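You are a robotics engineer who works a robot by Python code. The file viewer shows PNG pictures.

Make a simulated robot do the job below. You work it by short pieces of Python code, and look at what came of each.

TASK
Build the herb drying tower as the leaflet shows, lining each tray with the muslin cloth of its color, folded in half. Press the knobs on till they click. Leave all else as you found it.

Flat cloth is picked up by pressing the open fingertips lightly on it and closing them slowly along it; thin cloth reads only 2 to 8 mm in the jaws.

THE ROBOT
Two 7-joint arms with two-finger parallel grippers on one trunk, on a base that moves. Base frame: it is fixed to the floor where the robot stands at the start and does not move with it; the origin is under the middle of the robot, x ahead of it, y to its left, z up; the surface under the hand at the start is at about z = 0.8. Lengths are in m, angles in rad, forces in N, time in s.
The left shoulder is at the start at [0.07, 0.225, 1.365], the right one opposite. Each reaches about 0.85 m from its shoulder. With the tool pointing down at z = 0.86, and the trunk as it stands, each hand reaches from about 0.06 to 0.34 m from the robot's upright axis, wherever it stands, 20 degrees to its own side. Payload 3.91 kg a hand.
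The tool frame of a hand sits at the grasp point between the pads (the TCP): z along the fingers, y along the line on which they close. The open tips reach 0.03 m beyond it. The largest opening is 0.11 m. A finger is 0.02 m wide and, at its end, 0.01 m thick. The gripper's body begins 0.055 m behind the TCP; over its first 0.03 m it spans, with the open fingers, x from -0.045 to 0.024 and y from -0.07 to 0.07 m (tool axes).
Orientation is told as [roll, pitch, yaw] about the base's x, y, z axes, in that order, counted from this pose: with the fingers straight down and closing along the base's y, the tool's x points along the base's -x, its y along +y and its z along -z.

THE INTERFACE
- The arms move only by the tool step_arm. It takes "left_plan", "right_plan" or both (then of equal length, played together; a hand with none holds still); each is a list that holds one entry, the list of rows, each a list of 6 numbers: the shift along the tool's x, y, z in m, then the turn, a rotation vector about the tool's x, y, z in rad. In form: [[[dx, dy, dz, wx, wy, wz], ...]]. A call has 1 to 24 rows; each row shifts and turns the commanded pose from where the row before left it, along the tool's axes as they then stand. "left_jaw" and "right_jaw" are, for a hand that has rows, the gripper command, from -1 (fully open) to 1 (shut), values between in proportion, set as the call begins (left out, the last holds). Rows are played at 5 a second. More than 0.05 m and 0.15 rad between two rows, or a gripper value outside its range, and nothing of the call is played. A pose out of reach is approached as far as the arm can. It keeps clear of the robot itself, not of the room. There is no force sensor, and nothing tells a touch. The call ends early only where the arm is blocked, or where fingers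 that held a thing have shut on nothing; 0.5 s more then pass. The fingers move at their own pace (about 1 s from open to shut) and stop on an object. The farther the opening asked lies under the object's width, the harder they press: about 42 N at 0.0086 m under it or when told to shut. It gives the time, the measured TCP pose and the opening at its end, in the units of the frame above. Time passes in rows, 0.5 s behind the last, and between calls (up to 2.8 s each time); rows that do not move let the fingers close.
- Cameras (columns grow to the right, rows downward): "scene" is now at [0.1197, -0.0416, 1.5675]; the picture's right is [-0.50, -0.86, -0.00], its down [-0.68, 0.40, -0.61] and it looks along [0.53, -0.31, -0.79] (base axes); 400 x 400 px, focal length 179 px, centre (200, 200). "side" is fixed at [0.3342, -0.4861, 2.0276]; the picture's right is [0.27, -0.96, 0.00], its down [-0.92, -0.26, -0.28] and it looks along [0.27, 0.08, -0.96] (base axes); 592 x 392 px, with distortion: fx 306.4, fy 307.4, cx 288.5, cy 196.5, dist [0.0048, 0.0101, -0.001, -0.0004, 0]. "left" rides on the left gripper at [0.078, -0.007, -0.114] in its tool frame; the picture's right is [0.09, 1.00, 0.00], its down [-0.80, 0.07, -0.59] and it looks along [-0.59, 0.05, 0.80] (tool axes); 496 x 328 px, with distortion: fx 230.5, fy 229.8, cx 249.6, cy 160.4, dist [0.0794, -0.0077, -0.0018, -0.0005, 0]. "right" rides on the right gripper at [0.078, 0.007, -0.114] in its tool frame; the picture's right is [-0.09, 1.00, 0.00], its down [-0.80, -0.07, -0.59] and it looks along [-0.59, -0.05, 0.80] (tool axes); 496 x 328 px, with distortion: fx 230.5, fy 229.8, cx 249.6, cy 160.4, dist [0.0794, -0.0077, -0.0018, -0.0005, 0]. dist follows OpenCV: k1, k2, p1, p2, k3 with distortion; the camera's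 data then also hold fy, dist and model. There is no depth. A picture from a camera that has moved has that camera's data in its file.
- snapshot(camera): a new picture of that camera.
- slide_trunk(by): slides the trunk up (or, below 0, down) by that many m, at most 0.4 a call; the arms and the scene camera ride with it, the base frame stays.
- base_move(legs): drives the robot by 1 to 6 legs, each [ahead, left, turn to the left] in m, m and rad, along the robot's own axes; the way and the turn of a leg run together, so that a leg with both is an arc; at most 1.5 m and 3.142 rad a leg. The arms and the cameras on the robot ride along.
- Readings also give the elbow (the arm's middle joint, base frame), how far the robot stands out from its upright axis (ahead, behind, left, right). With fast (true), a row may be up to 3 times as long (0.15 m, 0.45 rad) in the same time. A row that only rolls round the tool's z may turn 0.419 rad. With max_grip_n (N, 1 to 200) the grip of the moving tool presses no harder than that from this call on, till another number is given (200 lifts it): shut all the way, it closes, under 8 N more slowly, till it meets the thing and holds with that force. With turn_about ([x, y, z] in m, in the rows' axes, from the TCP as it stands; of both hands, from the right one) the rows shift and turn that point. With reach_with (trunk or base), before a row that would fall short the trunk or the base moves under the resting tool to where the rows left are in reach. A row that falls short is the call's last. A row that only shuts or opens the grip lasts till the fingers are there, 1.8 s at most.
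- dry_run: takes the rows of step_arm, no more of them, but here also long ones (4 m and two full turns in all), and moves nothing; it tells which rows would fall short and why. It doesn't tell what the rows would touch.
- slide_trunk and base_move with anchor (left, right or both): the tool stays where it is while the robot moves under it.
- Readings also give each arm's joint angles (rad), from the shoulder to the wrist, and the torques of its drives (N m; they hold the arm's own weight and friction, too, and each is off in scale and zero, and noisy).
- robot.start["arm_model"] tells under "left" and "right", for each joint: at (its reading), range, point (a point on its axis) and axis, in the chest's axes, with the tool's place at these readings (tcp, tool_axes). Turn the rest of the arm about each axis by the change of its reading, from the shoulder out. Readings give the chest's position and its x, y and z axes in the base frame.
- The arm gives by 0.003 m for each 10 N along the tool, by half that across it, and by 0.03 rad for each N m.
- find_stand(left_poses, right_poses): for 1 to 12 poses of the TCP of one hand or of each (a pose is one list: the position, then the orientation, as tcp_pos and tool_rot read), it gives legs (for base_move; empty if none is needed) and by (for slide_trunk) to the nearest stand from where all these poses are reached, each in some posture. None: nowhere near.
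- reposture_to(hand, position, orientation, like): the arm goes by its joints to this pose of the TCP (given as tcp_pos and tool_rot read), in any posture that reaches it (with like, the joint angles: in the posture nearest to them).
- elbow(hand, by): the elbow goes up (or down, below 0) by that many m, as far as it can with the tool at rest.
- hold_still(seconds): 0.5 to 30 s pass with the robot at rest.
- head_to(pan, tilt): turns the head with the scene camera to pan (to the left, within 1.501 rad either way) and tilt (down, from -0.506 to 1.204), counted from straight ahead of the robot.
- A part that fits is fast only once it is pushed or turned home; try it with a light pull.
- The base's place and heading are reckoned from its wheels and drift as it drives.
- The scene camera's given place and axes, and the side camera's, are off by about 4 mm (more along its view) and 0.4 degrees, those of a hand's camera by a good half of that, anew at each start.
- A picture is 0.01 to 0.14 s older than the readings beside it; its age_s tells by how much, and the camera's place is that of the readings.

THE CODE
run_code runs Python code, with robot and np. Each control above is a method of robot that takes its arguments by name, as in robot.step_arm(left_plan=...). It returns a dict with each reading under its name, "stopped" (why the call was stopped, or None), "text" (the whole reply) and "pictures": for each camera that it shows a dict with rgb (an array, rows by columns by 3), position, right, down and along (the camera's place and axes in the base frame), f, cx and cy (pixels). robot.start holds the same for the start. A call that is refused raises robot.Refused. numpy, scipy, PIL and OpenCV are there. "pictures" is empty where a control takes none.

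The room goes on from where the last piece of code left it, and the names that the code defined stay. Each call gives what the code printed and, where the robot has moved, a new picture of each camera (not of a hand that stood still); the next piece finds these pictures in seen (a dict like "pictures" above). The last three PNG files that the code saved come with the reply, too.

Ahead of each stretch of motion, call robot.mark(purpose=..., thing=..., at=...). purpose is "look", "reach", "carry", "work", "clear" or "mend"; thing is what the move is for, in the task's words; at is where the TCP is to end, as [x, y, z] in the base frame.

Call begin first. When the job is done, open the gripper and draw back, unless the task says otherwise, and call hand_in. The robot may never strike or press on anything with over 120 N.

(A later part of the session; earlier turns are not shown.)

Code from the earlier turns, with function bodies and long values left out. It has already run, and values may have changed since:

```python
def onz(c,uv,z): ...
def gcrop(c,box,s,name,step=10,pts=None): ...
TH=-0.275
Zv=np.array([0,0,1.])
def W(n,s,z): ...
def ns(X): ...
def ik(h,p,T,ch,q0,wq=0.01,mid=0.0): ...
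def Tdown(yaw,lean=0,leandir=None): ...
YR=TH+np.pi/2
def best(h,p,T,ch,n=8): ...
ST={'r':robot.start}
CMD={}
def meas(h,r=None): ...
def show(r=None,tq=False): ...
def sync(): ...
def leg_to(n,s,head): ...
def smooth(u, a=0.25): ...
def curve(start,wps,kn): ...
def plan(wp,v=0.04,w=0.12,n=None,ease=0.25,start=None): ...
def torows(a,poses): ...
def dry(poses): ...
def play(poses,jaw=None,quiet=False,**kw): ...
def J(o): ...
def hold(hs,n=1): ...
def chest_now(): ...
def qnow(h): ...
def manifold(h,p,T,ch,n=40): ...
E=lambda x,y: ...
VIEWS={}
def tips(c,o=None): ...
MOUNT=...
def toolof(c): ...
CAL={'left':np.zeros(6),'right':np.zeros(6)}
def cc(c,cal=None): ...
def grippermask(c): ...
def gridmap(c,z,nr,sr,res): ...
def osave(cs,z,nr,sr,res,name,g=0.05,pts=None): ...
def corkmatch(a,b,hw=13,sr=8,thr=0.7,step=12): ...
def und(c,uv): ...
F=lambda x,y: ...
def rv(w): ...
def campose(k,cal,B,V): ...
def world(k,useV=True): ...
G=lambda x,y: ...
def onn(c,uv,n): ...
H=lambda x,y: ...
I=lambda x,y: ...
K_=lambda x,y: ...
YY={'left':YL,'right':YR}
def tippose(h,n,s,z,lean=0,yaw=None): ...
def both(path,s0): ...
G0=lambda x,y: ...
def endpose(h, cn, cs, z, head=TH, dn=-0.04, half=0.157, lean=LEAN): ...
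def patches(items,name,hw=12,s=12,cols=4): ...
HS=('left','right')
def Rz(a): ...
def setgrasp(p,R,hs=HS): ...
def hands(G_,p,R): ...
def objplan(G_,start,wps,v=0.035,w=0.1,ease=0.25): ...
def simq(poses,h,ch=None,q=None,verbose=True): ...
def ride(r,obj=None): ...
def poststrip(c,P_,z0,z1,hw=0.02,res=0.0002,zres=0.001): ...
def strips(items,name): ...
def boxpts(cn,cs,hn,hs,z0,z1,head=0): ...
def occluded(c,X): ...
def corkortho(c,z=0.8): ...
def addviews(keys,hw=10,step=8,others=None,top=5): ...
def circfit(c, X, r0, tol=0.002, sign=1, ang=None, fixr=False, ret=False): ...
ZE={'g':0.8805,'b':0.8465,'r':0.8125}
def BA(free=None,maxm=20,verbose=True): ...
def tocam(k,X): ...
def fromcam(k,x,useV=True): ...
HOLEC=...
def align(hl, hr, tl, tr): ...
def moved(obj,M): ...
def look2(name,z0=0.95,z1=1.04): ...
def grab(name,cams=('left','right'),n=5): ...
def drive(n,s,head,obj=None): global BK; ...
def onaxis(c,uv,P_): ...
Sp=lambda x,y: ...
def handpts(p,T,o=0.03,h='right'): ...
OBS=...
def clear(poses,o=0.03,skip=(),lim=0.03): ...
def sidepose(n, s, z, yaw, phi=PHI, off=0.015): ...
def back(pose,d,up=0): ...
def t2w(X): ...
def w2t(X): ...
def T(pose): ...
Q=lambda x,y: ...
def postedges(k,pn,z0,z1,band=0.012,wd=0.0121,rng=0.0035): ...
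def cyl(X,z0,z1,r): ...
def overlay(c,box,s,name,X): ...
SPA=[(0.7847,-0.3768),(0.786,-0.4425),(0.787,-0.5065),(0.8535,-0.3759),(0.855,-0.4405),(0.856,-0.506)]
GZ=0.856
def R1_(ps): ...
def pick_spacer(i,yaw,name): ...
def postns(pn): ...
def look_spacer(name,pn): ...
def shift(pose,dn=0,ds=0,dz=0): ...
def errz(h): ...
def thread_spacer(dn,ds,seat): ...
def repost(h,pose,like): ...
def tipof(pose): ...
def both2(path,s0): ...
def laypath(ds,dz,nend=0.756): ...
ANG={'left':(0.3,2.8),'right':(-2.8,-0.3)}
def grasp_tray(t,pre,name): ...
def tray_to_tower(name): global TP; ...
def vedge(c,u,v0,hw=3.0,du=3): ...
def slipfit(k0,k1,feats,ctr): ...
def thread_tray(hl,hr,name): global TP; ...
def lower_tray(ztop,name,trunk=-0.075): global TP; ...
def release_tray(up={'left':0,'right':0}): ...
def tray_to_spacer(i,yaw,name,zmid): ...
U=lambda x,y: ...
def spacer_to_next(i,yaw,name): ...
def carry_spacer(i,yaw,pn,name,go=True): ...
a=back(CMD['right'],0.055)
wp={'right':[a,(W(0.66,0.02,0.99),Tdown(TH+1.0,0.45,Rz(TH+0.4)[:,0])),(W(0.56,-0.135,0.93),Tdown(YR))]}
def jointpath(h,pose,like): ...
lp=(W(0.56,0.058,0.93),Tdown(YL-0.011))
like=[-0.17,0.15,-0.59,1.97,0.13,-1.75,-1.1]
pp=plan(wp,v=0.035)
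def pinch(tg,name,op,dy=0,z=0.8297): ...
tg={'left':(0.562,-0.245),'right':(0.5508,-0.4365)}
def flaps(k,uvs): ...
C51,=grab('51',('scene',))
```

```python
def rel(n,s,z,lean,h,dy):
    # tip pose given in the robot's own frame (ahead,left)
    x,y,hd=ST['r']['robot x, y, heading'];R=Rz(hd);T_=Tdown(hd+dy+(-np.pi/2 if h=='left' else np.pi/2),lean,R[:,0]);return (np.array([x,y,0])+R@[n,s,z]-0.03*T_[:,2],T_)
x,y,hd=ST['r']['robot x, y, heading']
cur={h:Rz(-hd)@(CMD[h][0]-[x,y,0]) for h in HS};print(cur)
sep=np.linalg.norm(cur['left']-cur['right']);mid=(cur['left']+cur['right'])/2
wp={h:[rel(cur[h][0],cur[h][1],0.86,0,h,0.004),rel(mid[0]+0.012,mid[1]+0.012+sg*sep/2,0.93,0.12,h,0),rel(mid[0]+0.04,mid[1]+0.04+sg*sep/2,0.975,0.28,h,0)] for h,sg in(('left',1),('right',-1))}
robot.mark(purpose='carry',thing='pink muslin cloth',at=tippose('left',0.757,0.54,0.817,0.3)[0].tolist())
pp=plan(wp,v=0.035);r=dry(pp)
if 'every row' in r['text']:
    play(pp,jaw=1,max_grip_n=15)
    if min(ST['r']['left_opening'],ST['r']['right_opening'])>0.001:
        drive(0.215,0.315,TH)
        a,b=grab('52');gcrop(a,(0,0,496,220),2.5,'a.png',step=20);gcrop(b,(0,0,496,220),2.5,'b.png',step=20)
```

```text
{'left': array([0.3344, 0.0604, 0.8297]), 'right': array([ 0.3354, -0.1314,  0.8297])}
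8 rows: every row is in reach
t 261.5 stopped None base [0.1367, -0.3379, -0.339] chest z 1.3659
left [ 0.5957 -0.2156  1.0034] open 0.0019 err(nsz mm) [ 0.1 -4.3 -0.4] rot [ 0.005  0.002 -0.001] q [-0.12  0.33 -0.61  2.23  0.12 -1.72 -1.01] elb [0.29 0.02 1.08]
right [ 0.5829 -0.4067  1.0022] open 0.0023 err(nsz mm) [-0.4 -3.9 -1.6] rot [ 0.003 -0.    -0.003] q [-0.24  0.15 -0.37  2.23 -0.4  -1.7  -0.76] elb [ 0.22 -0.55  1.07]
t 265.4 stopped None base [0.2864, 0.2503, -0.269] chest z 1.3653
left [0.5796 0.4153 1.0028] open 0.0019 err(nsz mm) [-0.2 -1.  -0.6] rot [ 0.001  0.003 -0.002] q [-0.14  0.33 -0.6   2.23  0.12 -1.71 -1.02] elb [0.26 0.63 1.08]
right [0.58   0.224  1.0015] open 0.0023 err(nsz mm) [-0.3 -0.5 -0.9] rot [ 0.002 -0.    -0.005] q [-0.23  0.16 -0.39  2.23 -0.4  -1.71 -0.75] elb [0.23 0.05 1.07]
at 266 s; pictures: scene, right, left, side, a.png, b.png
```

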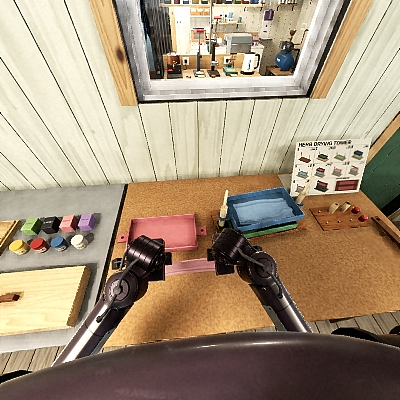

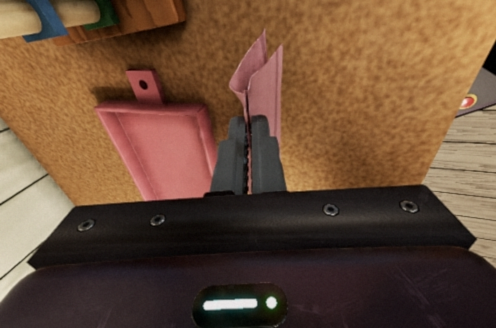

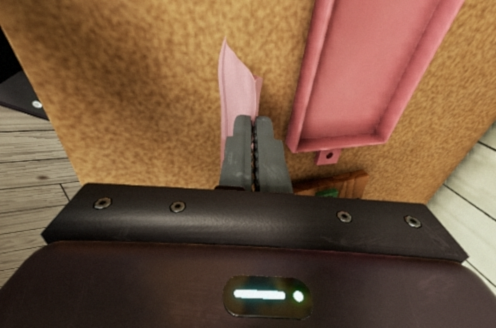

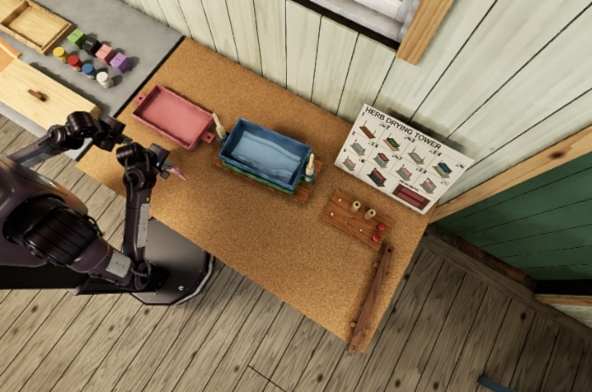

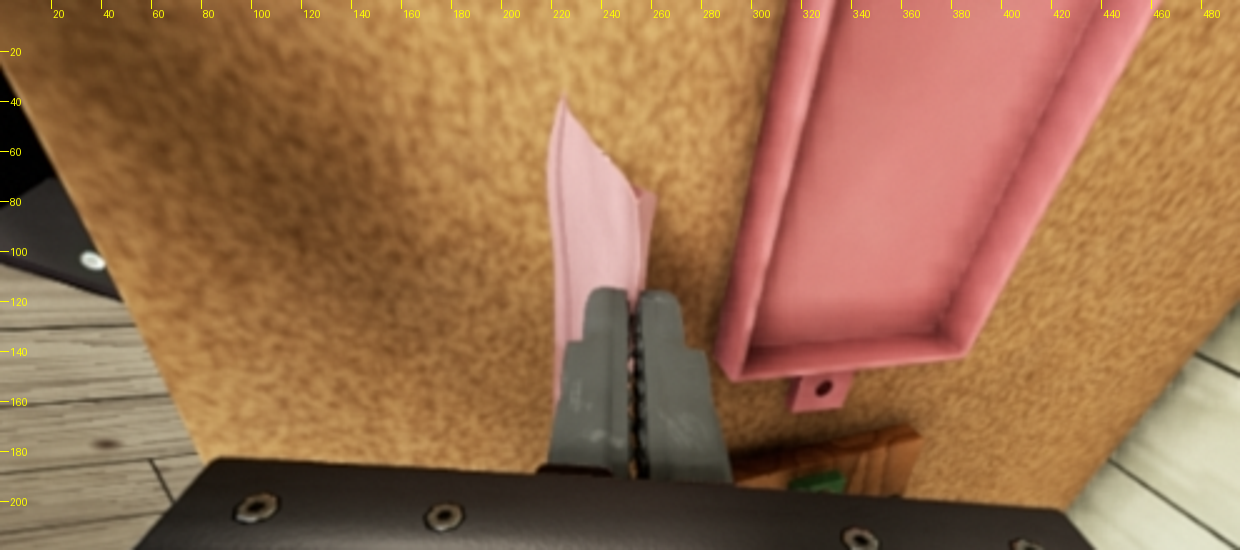

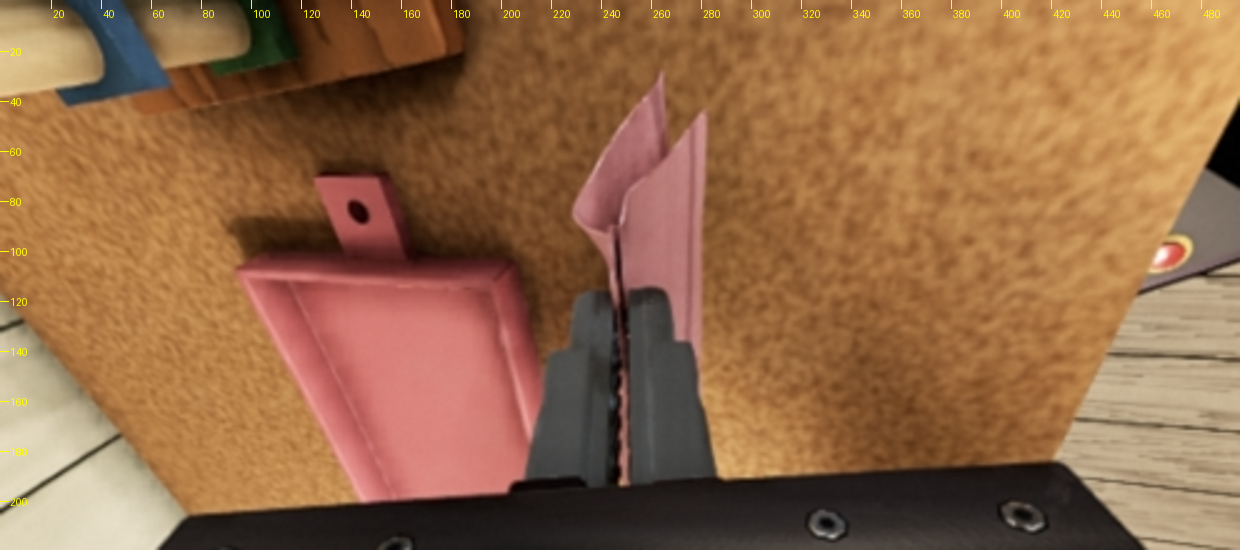

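```python
addviews(['L52','R52']);BA()
print(ns(circfit(world('R52'),W(0.8049,0.2535,ZE['r']),0.007,tol=0.003)[0]))
sync()
OBS['earL']=(0.814,0.159,0.022,0.022,0.8,0.911,0.122);OBS['earR']=(0.8603,-0.219,0.022,0.022,0.8,0.911,0.122)
s0={'left':0.444+sep/2,'right':0.444-sep/2}
up,lay=laypath(0.0,-0.068,0.757);up[0]=(0.68,-0.035,0.975,0.42);up[1]=(0.80,0,0.978,0.5);up[2]=(0.895,0,0.97,0.5);up[3]=(0.914,0,0.95,0.5);lay[0]=(0.908,0,0.927,0.5);lay[-1]=(0.757,0,0.815,0.3)
p1=plan(both2(up,s0),v=0.033,ease=0.3);p2=plan(both2(lay,s0),v=0.02,start={h:p1[h][-1] for h in HS})
pp={h:p1[h]+p2[h] for h in HS};r=dry(pp);clear(pp,0.003,skip=('stack','stackears'),lim=0.05)
if 'every row' in r['text']:
    play(p1,quiet=True);play(p2)
    a,b=grab('53');gcrop(a,(0,0,496,220),2.5,'a.png',step=20);gcrop(b,(0,0,496,220),2.5,'b.png',step=20)
    osave([world('L53'),world('R53')],0.806,(0.70,0.91),(0.27,0.62),0.0005,'c.png')
```

```text
{('L26', 'L52'): 887, ('R26', 'L52'): 719, ('L38a', 'L52'): 466, ('L11', 'L52'): 413, ('L38', 'L52'): 347, ('R26', 'R52'): 1005, ('L52', 'R52'): 764, ('L26', 'R52'): 634, ('L38a', 'R52'): 496, ('L11', 'R52'): 447}
rms [0.44, 0.1, 0.57, 0.53, 0.46] zt 0.8002 gap 0.0013
CAL [-0.0016 -0.0008  0.0015 -0.0036 -0.0006  0.0026] [ 0.0002 -0.0006  0.0045 -0.0001  0.0016 -0.0005]
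B {(0.2864, 0.2503, -0.269): array([ 0.0018, -0.0015, -0.0016])}
posts [0.8141 0.1588 0.    ] [ 0.8604 -0.2193  0.    ] dist 0.3810 [0.0004 0.0003 0.0005 0.0005]
f0 [ 0.8532 -0.3763  0.8705] sd [0.001  0.0009 0.0009]
[0.8046 0.2535 0.8125]
31 rows: every row is in reach
left clear {'table': (0.011, 30, 1)}
right clear {'table': (0.011, 30, 17)}
t 274.0 stopped None base [0.2864, 0.2504, -0.269] chest z 1.3659
left [0.7452 0.5432 0.8448] open 0.0019 err(nsz mm) [-0.4  1.4  1.1] rot [-0.003 -0.001  0.001] q [ 0.09 -0.   -0.01  1.42  0.   -1.21 -1.57] elb [0.33 0.54 1.07]
right [0.7458 0.3512 0.8448] open 0.0025 err(nsz mm) [-0.1  1.3  1.1] rot [0.001 0.002 0.002] q [ 0.46 -0.01 -0.8   1.08 -0.29 -1.18 -0.5 ] elb [0.43 0.11 1.1 ]
at 274 s; pictures: scene, right, left, side, a.png, b.png, c.png
```

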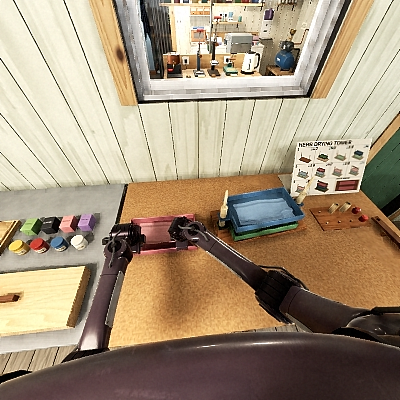

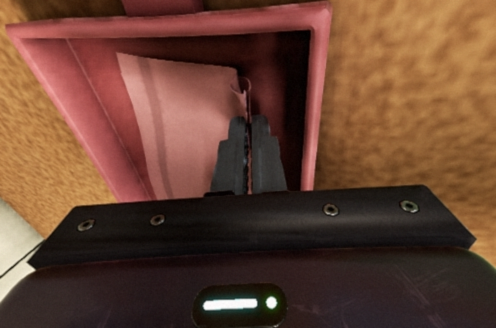

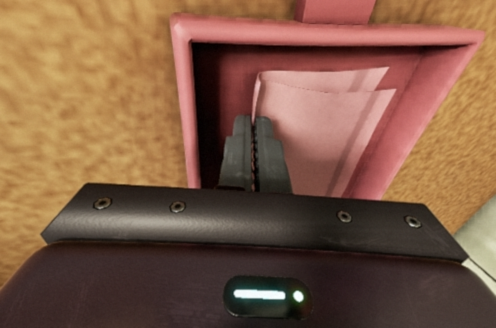

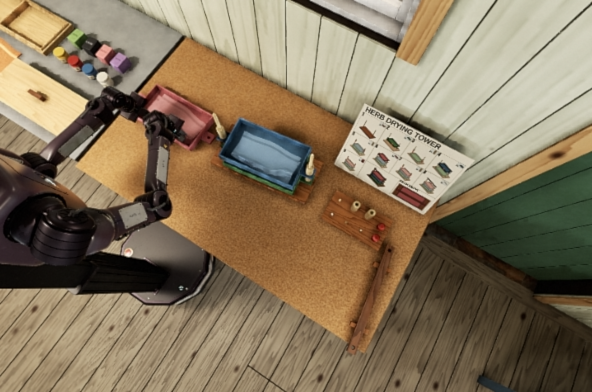

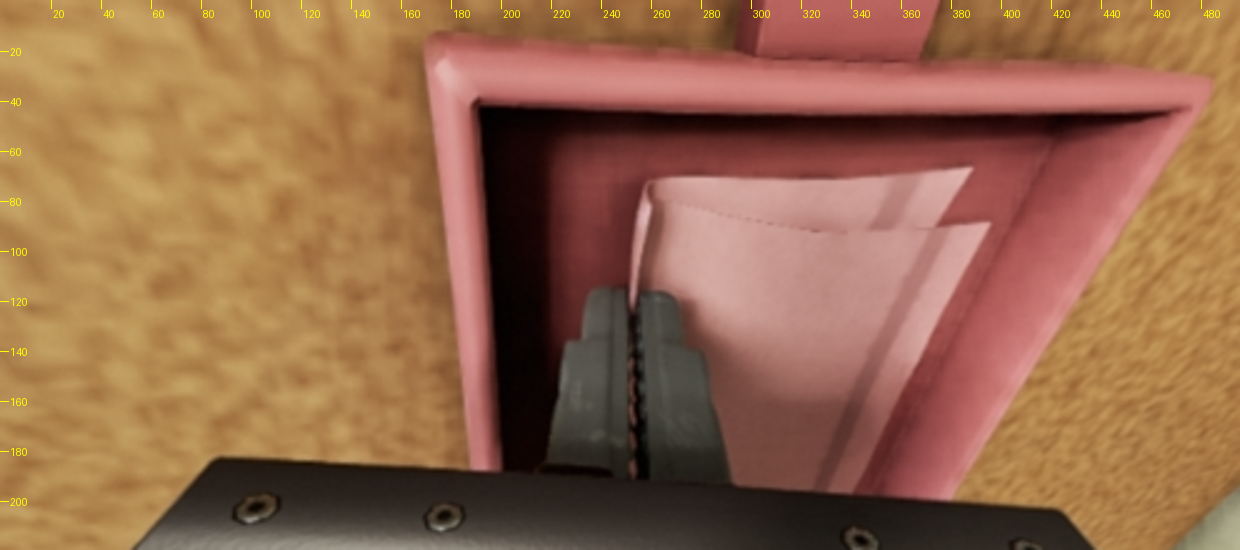

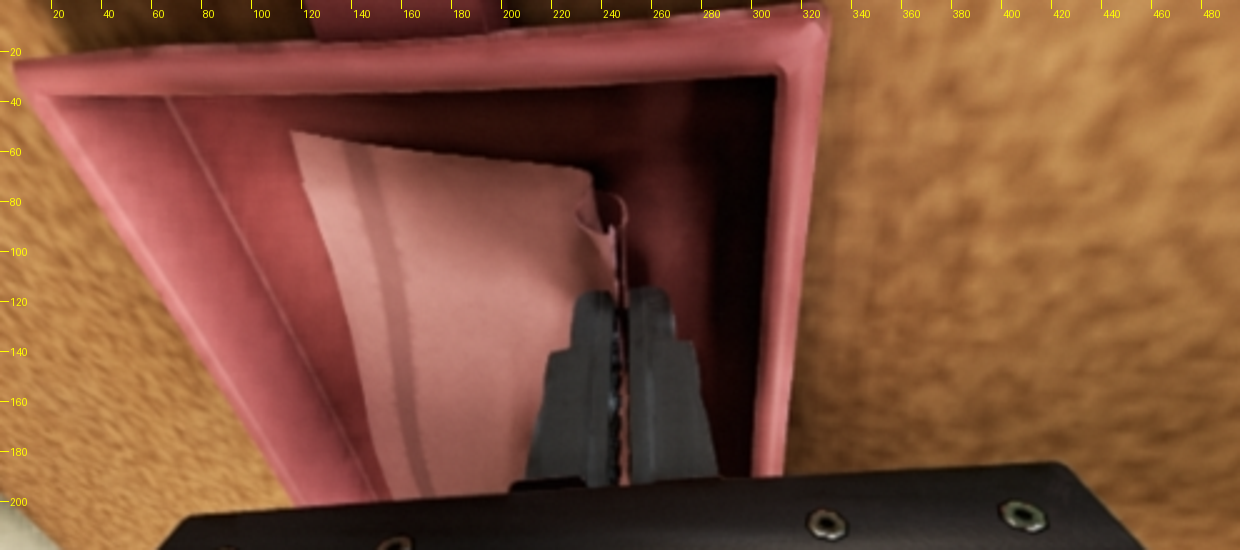

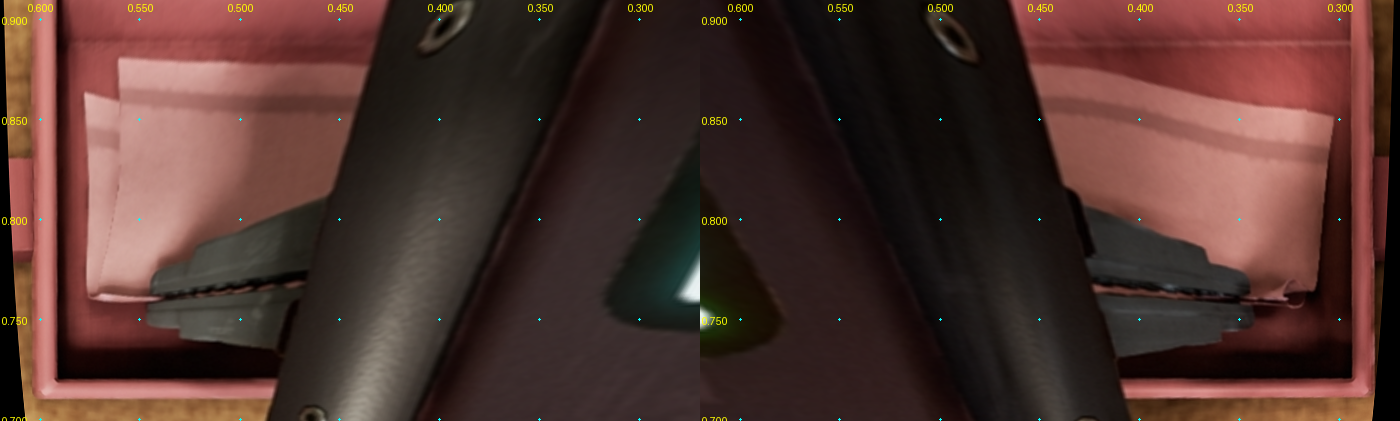

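```python
sync()
wp={}
for h,sg in(('left',1),('right',-1)):
    s_=s0[h]
    wp[h]=[T(tippose(h,0.747,s_,0.847,0.3)),T(tippose(h,0.745,s_+sg*0.012,0.882,0.38,YY[h]+sg*0.25)),T(endpose(h,0.804,0.4442,0.882,dn=-0.055))]
pp=plan(wp,v=0.025);r=dry(pp);clear(pp,0.02,skip=('stack','stackears','table'),lim=0.05)
if 'every row' in r['text']:
    robot.mark(purpose='clear',thing='pink muslin cloth',at=wp['left'][1][0].tolist())
    play({h:[CMD[h]]*3+pp[h][:6] for h in pp},jaw=J(0.02),max_grip_n=200,quiet=True)
    robot.mark(purpose='reach',thing='red tray',at=T(endpose('left',0.804,0.4442,0.815))[0].tolist())
    play({h:pp[h][6:] for h in pp},jaw=J(0.016))
    a,b=grab('54')
    gcrop(a,(0,0,340,160),3.5,'a.png',step=20);gcrop(b,(160,0,496,160),3.5,'b.png',step=20)
    osave([world('L54'),world('R54')],0.806,(0.70,0.91),(0.27,0.62),0.0005,'c.png')
```

```text
20 rows: every row is in reach
left clear {}
right clear {}
t 281.3 stopped None base [0.2864, 0.2504, -0.269] chest z 1.3649
left [0.7304 0.6027 0.9076] open 0.016 err(nsz mm) [-0.3 -0.4  0. ] rot [ 0.001  0.002 -0.005] q [-0.07 -0.11  0.26  1.74 -0.15 -1.1  -0.15] elb [0.28 0.52 1.07]
right [0.7313 0.2891 0.9081] open 0.0155 err(nsz mm) [0.  0.1 0.5] rot [-0.     0.     0.001] q [ 0.17  0.11 -0.76  1.56  0.48 -1.16  0.3 ] elb [0.35 0.07 1.07]
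at 281 s; pictures: scene, right, left, side, a.png, b.png, c.png
```

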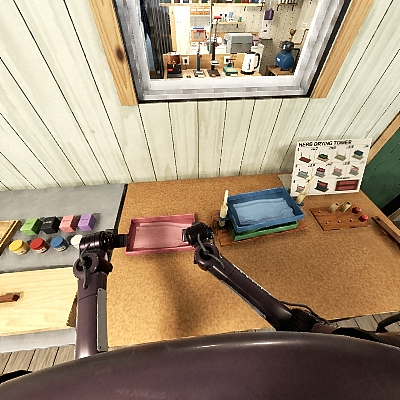

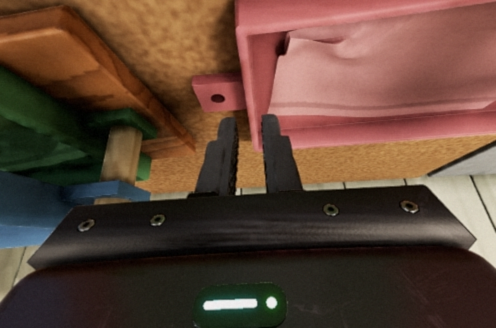

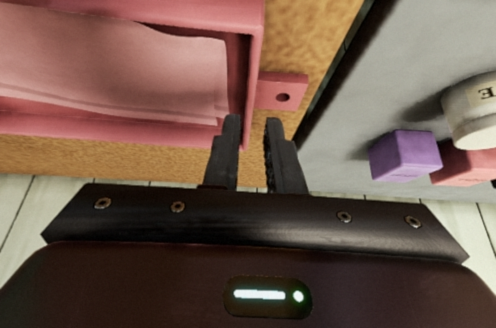

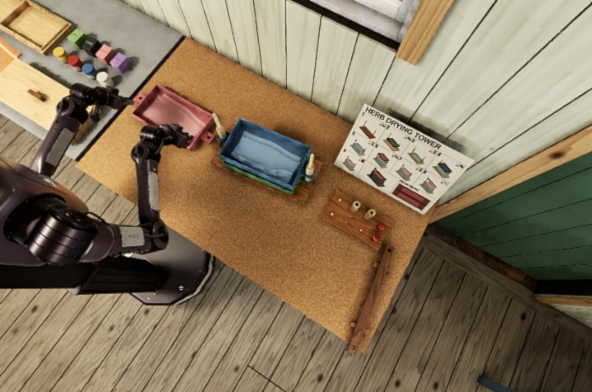

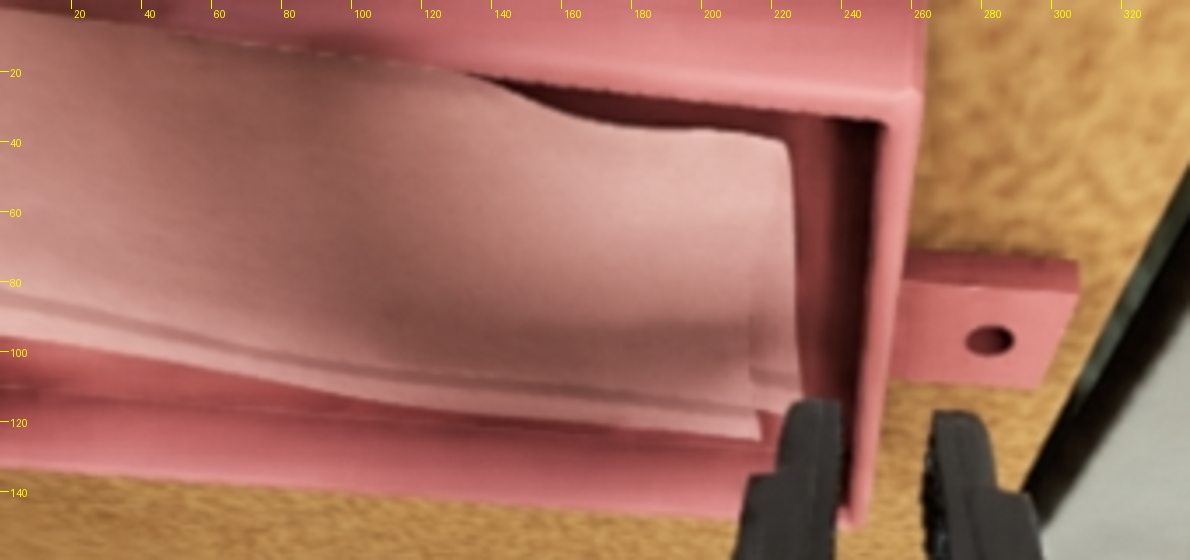

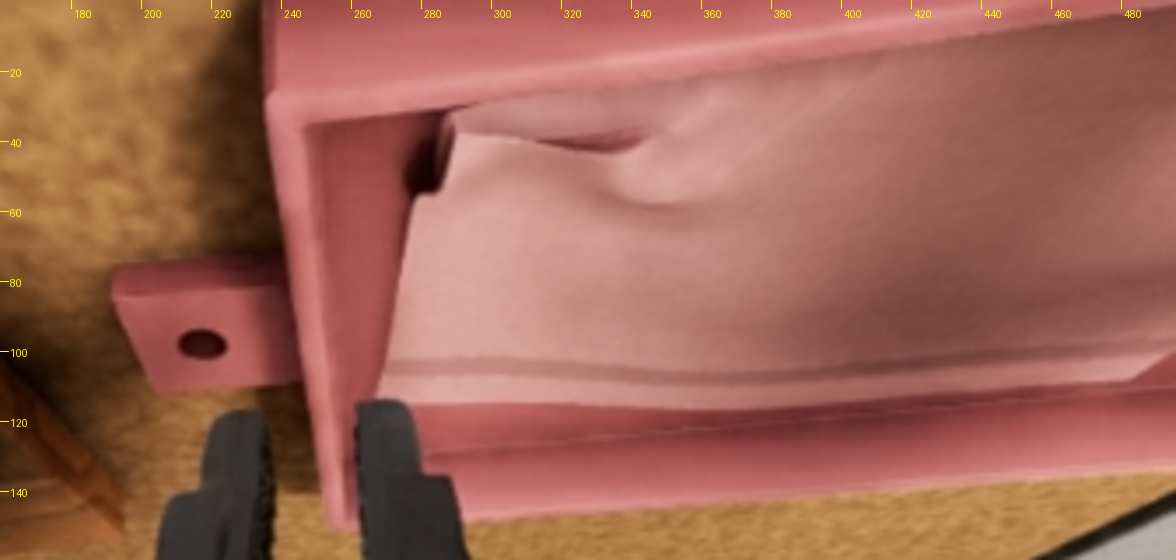

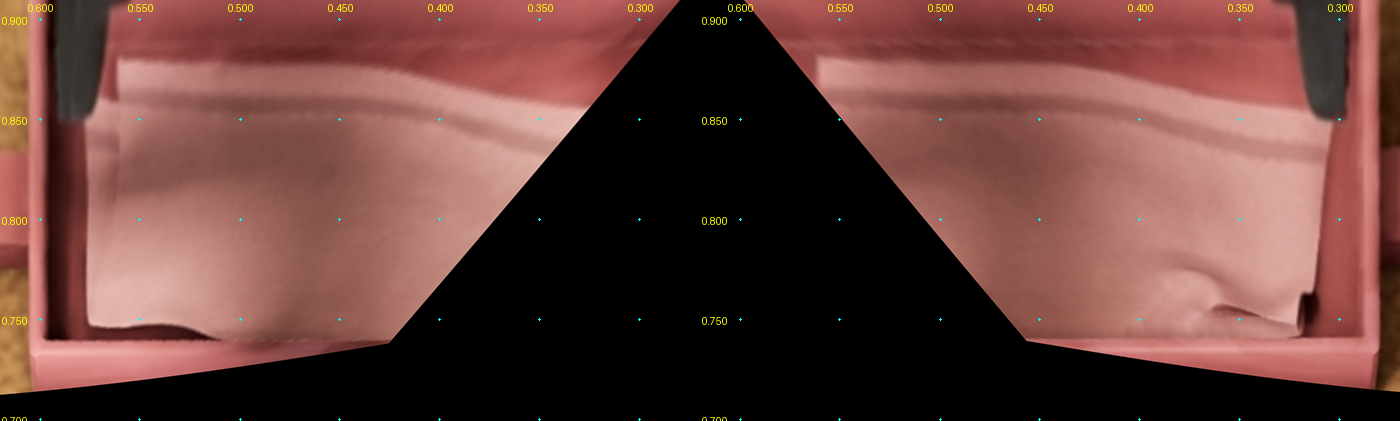

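```python
def grasp_tray(t,pre,name,dz=0.0025):
    addviews(['L'+pre,'R'+pre]);BA(verbose=False)
    hl=circfit(world('L'+pre),W(0.8033,0.6348,ZE[t]),0.007,tol=0.003)[0];hr=circfit(world('R'+pre),W(0.8049,0.2535,ZE[t]),0.007,tol=0.003)[0]
    print('holes',ns(hl),ns(hr));c=ns((hl+hr)/2);d=ns(hl-hr);hd=TH-np.arctan2(d[0],d[1]);zt=ZE[t]+dz
    wp={h:[T(endpose(h,c[0],c[1],zt+0.03,hd,dn=-0.045)),T(endpose(h,c[0],c[1],zt,hd))] for h in HS}
    pp=plan(wp,v=0.015);r=dry(pp)
    if 'every row' not in r['text']: return
    play(pp,quiet=True);play(hold(HS,1),jaw=1)
    grab(name)
    for h,X in(('left',hl),('right',hr)):
        k=h[0].upper()+name;Y=circfit(world(k),X,0.007,ang=ANG[h],fixr=True)[0];print(h,ns(Y));HOLEC[h]=tocam(k,(Y+X)/2)
    return (w2t(W(c[0],c[1],ZE[t]-0.0125)),Rz(hd))
sync()
TP=grasp_tray('r','54','55');GT=setgrasp(*TP)
if all(0.005<ST['r'][h+'_opening']<0.008 for h in HS):
    robot.mark(purpose='carry',thing='red tray',at=hands(GT,W(0.837,-0.03,0.971),Rz(TH+0.122))['left'][0].tolist())
    hl,hr=tray_to_tower('56')
```

```text
{('R52', 'R54'): 27, ('R26', 'R54'): 25, ('L1', 'R54'): 19, ('R2', 'R54'): 10, ('R9', 'R54'): 10}
holes [0.803  0.634  0.8125] [0.8044 0.2538 0.8125]
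7 rows: every row is in reach
t 283.9 stopped None base [0.2864, 0.2505, -0.269] chest z 1.3649
left [0.7455 0.6019 0.8408] open 0.0067 err(nsz mm) [ 0.7 -0.3  0.2] rot [-0.001  0.004 -0.   ] q [-0.01 -0.07  0.24  1.48 -0.11 -0.92 -0.15] elb [0.3  0.53 1.06]
right [0.7459 0.289  0.8403] open 0.0067 err(nsz mm) [-0.4  0.7 -0.3] rot [-0.002  0.    -0.002] q [ 0.17  0.03 -0.68  1.31  0.38 -0.96  0.34] elb [0.35 0.1  1.07]
left [0.8034 0.6344 0.8125]
right [0.8055 0.2532 0.8125]
t 285.4 stopped None base [0.2864, 0.2504, -0.269] chest z 1.4404
left [0.7458 0.6022 0.9141] open 0.0065 err(nsz mm) [ 0.5 -0.2 -1.8] rot [-0.001  0.007 -0.001] q [-0.01 -0.08  0.24  1.48 -0.1  -0.92 -0.17] elb [0.3  0.53 1.14]
right [0.7464 0.2893 0.9144] open 0.0065 err(nsz mm) [-0.5  0.9 -1.5] rot [-0.001  0.004 -0.   ] q [ 0.17  0.02 -0.67  1.3   0.38 -0.95  0.32] elb [0.35 0.1  1.15]
15 rows: every row is in reach
left clear {}
right clear {}
t 298.6 stopped None base [0.2149, -0.0644, -0.286] chest z 1.4404
left [0.7076 0.1226 1.1521] open 0.0065 err(nsz mm) [ 0.8 -0.8 -0.4] rot [-0.     0.004  0.001] q [ 0.11  0.32 -0.5   2.17  0.12 -1.65  0.55] elb [0.35 0.31 1.16]
right [ 0.7305 -0.1896  1.152 ] open 0.0065 err(nsz mm) [-1.   0.1 -0.7] rot [ 0.    -0.002 -0.001] q [ 0.02  0.09 -0.22  2.13  0.42 -1.58 -0.26] elb [ 0.32 -0.25  1.14]
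{('L38a', 'L56a'): 1045, ('L38', 'L56a'): 956, ('L11', 'L56a'): 858, ('L12', 'L56a'): 815, ('L13', 'L56a'): 797, ('R38a', 'R56a'): 28, ('R11', 'R56a'): 27}
rms [0.44, 0.09, 0.58, 0.53, 0.45] zt 0.8002 gap 0.0012
CAL [-0.0016 -0.0008  0.0015 -0.0036 -0.0007  0.0026] [ 0.0002 -0.0006  0.0045 -0.      0.0016 -0.0005]
B {(0.2149, -0.0644, -0.286): array([ 0.0023,  0.0027, -0.0006])}
posts [0.8141 0.1589 0.    ] [ 0.8603 -0.2192  0.    ] dist 0.3809 [0.0004 0.0003 0.0005 0.0005]
f0 [ 0.8531 -0.3761  0.8705] sd [0.001  0.0009 0.0009]
5 rows: every row is in reach
t 300.5 stopped None base [0.215, -0.0644, -0.286] chest z 1.4403
left [0.7623 0.1152 1.1359] open 0.0065 err(nsz mm) [ 1.1 -1.2 -1. ] rot [-0.001  0.007  0.001] q [ 0.23  0.25 -0.51  1.95  0.12 -1.6   0.55] elb [0.38 0.29 1.16]
right [ 0.7988 -0.1958  1.1353] open 0.0065 err(nsz mm) [-0.7 -0.6 -1. ] rot [-0.    -0.    -0.003] q [ 0.19 -0.06 -0.1   1.87  0.34 -1.5  -0.38] elb [ 0.37 -0.21  1.15]
{('L56a', 'L56'): 1302, ('L38', 'L56'): 949, ('L38a', 'L56'): 909, ('L12', 'L56'): 801, ('L13', 'L56'): 794}
L56 L [0.6 0.4 0.3 0.3 0.4 0.3] [12.  12.4 12.2 12.2 12.4 11.8]
R56 R [0.  0.3 0.3 0.3 0.3 0.4] [12.4 12.2 12.2 12.6 12.6 12. ]
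rms [0.44, 0.09, 0.58, 0.51, 0.44] zt 0.8002 gap 0.0012
CAL [-0.0016 -0.0008  0.0015 -0.0036 -0.0007  0.0026] [ 0.0002 -0.0006  0.0045 -0.      0.0017 -0.0005]
B {}
posts [0.8141 0.1589 0.    ] [ 0.8603 -0.2192  0.    ] dist 0.3809 [0.0004 0.0003 0.0005 0.0005]
f0 [ 0.8531 -0.3761  0.8705] sd [0.001  0.0009 0.0009]
off mm [   0.4881   -0.9979 1107.4862] [   0.2329   -0.8821 1107.2152]
at 301 s; pictures: scene, right, left, side, L.png, R.png
```

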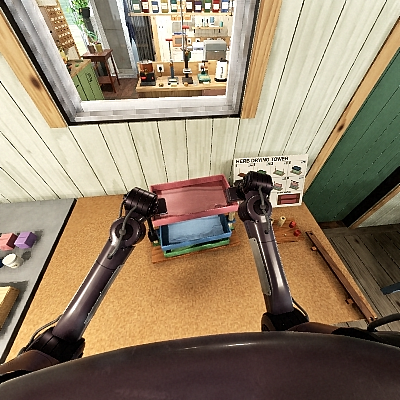

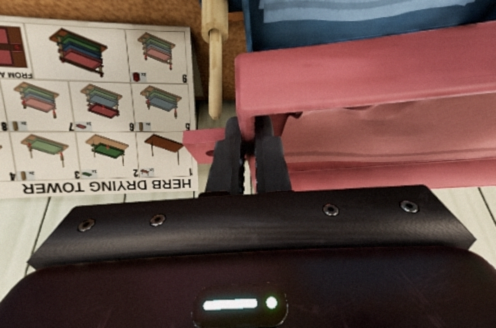

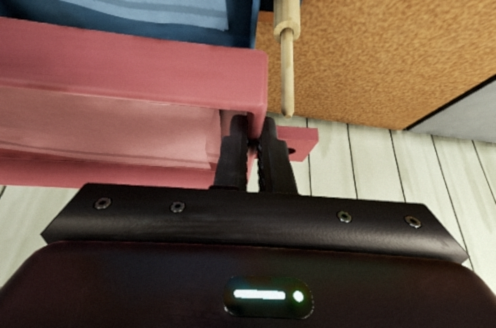

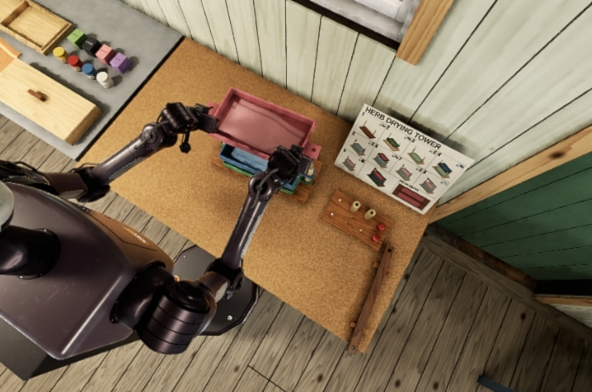

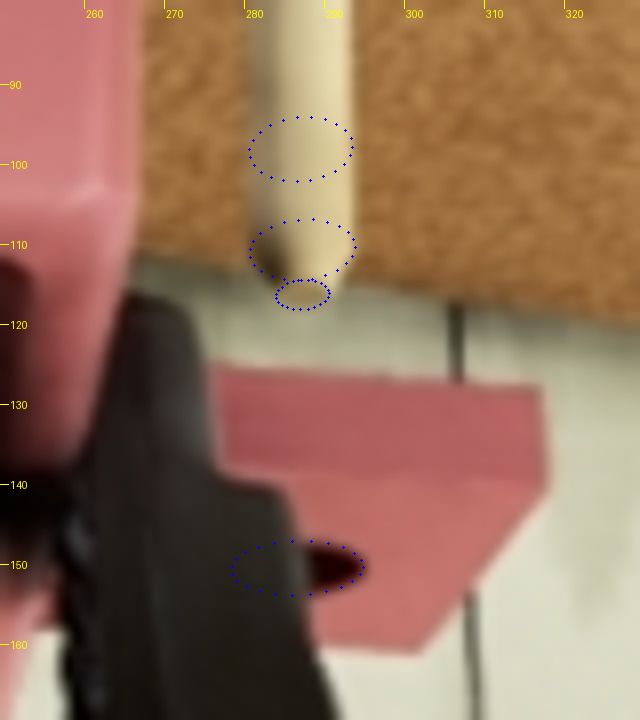

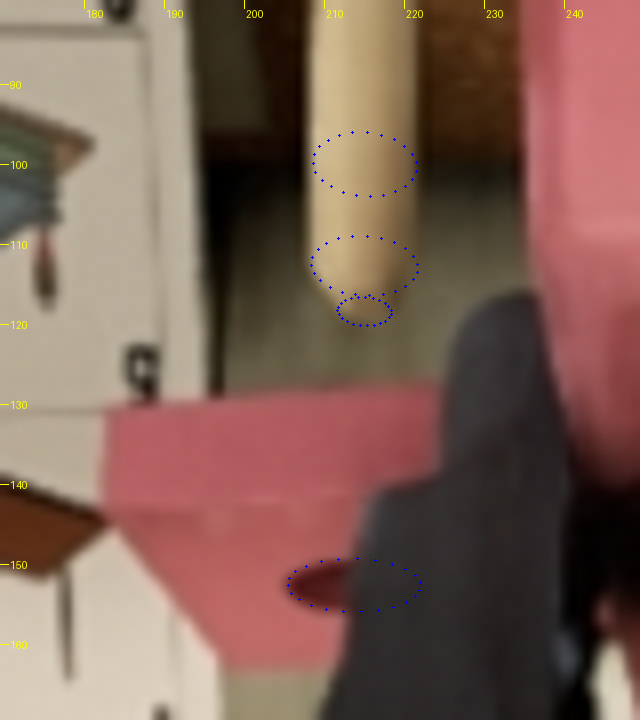

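```python
ok=thread_tray(hl,hr,'57');print(ok)
if ok:
    TP=ride(robot.slide_trunk(by=-0.052),TP)
    z=np.mean([t2w(meas(h)[0]+meas(h)[1]@(MOUNT[h][0]+MOUNT[h][1]@(CAL[h][:3]+rv(CAL[h][3:])@HOLEC[h])))[2] for h in HS]);print(z)
    d=z-0.9818;o=[(TP[0]-d*u*Zv,TP[1]) for u in(0.35,0.65,0.88,1.0)]
    play({h:[hands(GT,*x)[h] for x in o] for h in HS},quiet=True);TP=o[-1];show(tq=True)
    a,b=grab('58');gcrop(a,(200,40,380,200),4,'a.png');gcrop(b,(120,40,300,200),4,'b.png')
    print(ns(fromcam('L58',HOLEC['left'])),ns(fromcam('R58',HOLEC['right'])))
```

```text
t 302.7 stopped None base [0.215, -0.0644, -0.286] chest z 1.4404
left [0.7617 0.1167 1.0784] open 0.0065 err(nsz mm) [ 1.  -0.6 -1. ] rot [-0.002  0.007  0.001] q [ 0.18  0.28 -0.55  1.86  0.14 -1.44  0.58] elb [0.37 0.3  1.16]
   tq [10.47, -2.35, 2.16, 8.69, 0.2, 0.97, 0.15]
right [ 0.7989 -0.1943  1.0779] open 0.0065 err(nsz mm) [-0.3  0.  -1.2] rot [ 0.001 -0.    -0.002] q [ 0.12 -0.13 -0.04  1.78  0.3  -1.34 -0.42] elb [ 0.35 -0.19  1.15]
   tq [11.28, -2.77, -2.68, 8.98, -0.48, 0.35, 0.17]
True
t 303.8 stopped None base [0.215, -0.0644, -0.286] chest z 1.3885
left [0.7611 0.1163 1.0265] open 0.0065 err(nsz mm) [ 0.8 -0.7 -1.1] rot [-0.     0.007  0.002] q [ 0.18  0.28 -0.55  1.86  0.13 -1.44  0.59] elb [0.37 0.3  1.1 ]
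right [ 0.7985 -0.1946  1.0261] open 0.0065 err(nsz mm) [-0.3  0.  -1.2] rot [ 0.001 -0.    -0.002] q [ 0.12 -0.14 -0.04  1.78  0.31 -1.34 -0.44] elb [ 0.35 -0.19  1.1 ]
0.9978202817320427
t 305.0 stopped None base [0.215, -0.0644, -0.286] chest z 1.3885
left [0.7611 0.1164 1.0111] open 0.0065 err(nsz mm) [ 0.7 -0.6 -0.5] rot [-0.     0.005  0.002] q [ 0.17  0.29 -0.56  1.83  0.14 -1.4   0.6 ] elb [0.36 0.3  1.1 ]
   tq [10.34, -1.96, 2.42, 8.94, 0.12, 0.68, 0.05]
right [ 0.7986 -0.1945  1.0105] open 0.0065 err(nsz mm) [-0.2  0.  -0.7] rot [ 0.001 -0.    -0.001] q [ 0.11 -0.16 -0.01  1.74  0.29 -1.3  -0.44] elb [ 0.35 -0.18  1.1 ]
   tq [10.86, -3.38, -2.25, 8.63, -0.61, 0.54, 0.13]
[0.8133 0.1593 0.9827] [ 0.8606 -0.2187  0.9826]
at 305 s; pictures: scene, right, left, side, a.png, b.png
```

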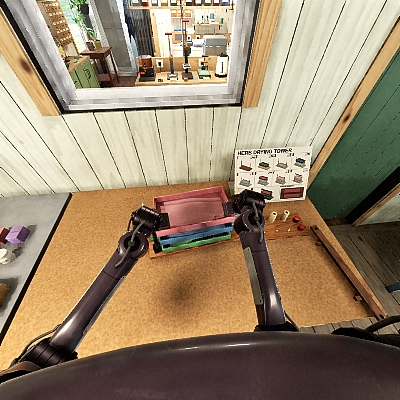

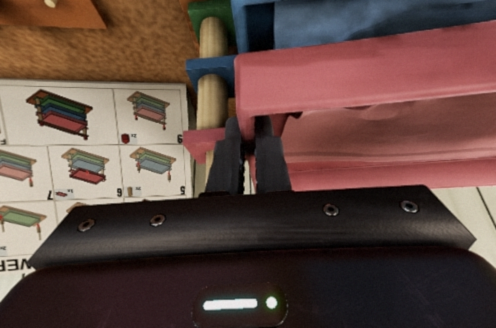

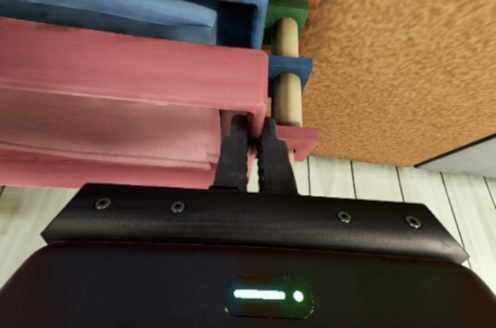

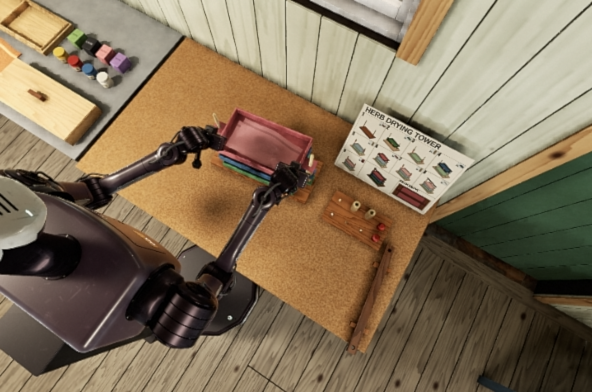

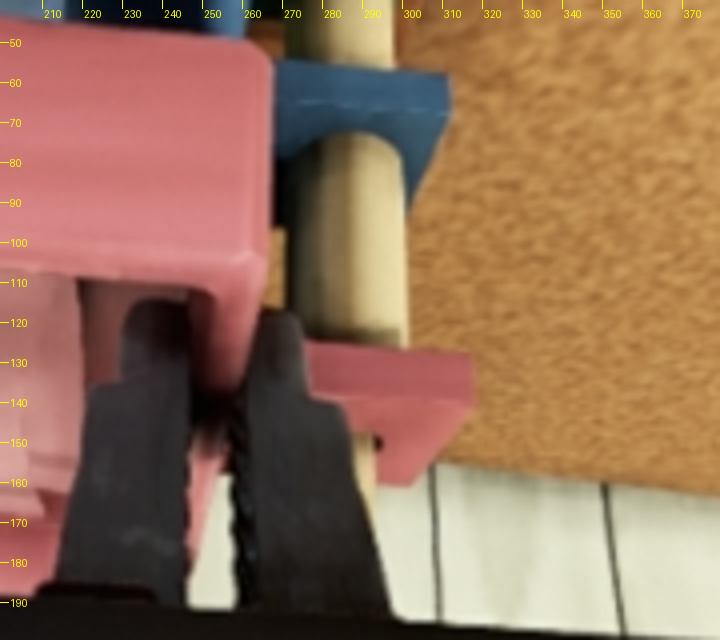

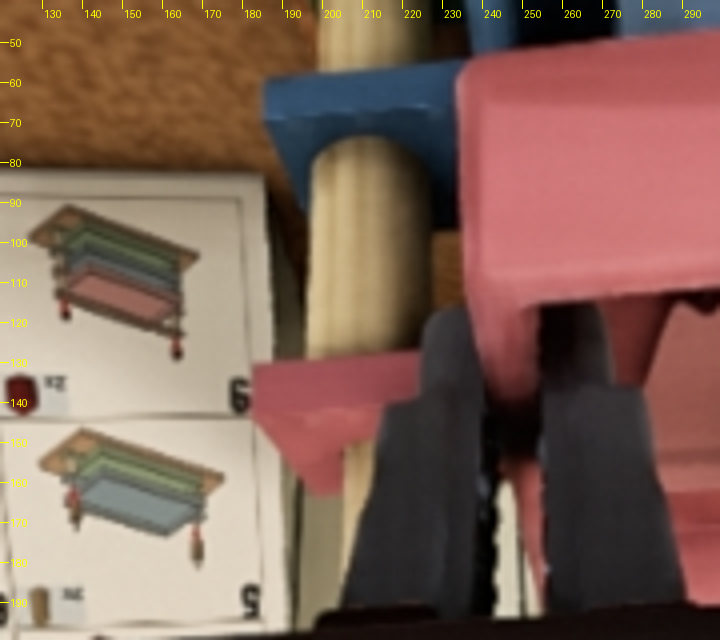

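```python
robot.mark(purpose='clear',thing='red tray',at=back(CMD['right'],0.02,0.02)[0].tolist())
release_tray({'left':0,'right':0}); sync(); show()
def settop(k,z):
    o=list(OBS[k]);o[5]=z;OBS[k]=tuple(o)
settop('tower',1.005);settop('earL',0.983);settop('earR',0.983);settop('spL',0.983);settop('spR',0.983)
SEAT=0.983
i=4;yaw=-0.15
g=T(sidepose(*SPA[i],GZ,yaw));pre=back(g,0.06,0.008);zmid=1.06
wp={'left':[(W(0.70,0.19,zmid+0.02),Tdown(TH+0.1,0.55)),(W(0.65,0.34,zmid),Tdown(TH,0.55))],'right':[(W(0.735,-0.31,zmid-0.02),Tdown(TH,0.7)),pre]}
pp=plan(wp,v=0.035);r=dry(pp);clear(pp,0.046)
```

```text
t 307.9 stopped None base [0.215, -0.0644, -0.286] chest z 1.3885
left [0.7507 0.1146 1.0482] open 0.0187 err(nsz mm) [0. 0. 0.] rot [0. 0. 0.] q [ 0.18  0.3  -0.55  1.93  0.14 -1.51  0.59] elb [0.37 0.3  1.11]
right [ 0.7872 -0.1951  1.0473] open 0.0187 err(nsz mm) [0. 0. 0.] rot [0. 0. 0.] q [ 0.11 -0.1  -0.07  1.85  0.33 -1.41 -0.42] elb [ 0.35 -0.2   1.09]
13 rows: every row is in reach
left clear {'tower': (0.014, 0, 2)}
right clear {'tower': (0.011, 1, 18)}
at 308 s; pictures: scene, right, left, side
```

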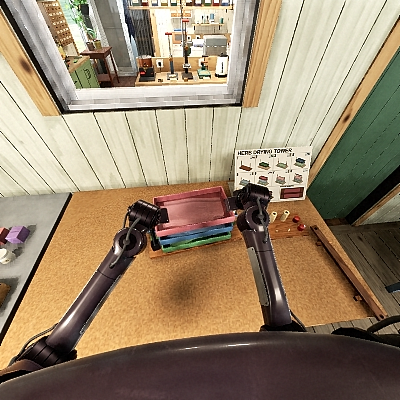

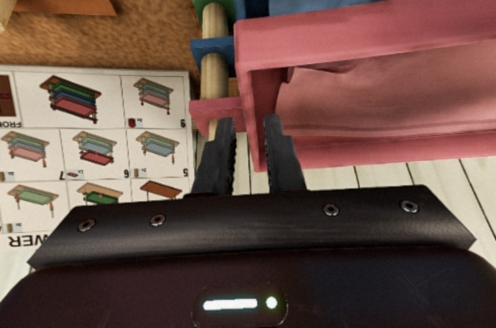

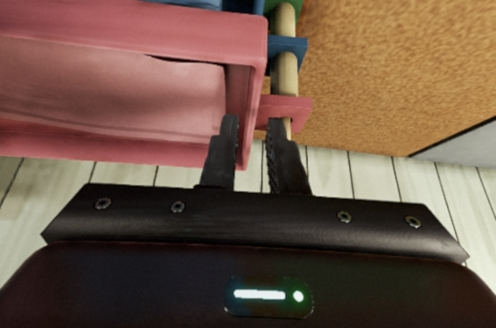

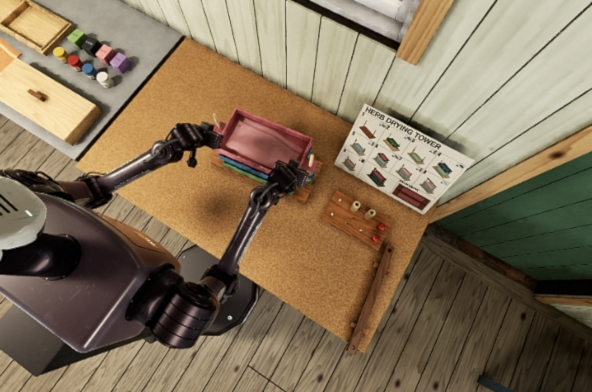

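```python
tray_to_spacer(4,-0.15,'59',1.06)
```

```text
13 rows: every row is in reach
left clear {'tower': (0.014, 0, 2)}
right clear {'tower': (0.011, 1, 18)}
t 313.5 stopped None base [0.215, -0.0644, -0.286] chest z 1.3887
left [0.6508 0.3411 1.0592] open 0.0716 err(nsz mm) [ 0.8  1.1 -0.8] rot [ 0.002 -0.003  0.001] q [-0.04 -0.18  0.28  2.2   1.17 -1.58 -1.5 ] elb [0.3  0.17 1.09]
right [ 0.7979 -0.4351  0.9123] open 0.0456 err(nsz mm) [ 0.6 -0.9  0.5] rot [-0.003  0.001  0.004] q [ 0.09  0.03  0.56  1.37 -0.37 -0.6  -0.08] elb [ 0.34 -0.25  1.09]
at 313 s; pictures: scene, right, left, side, a.png
```

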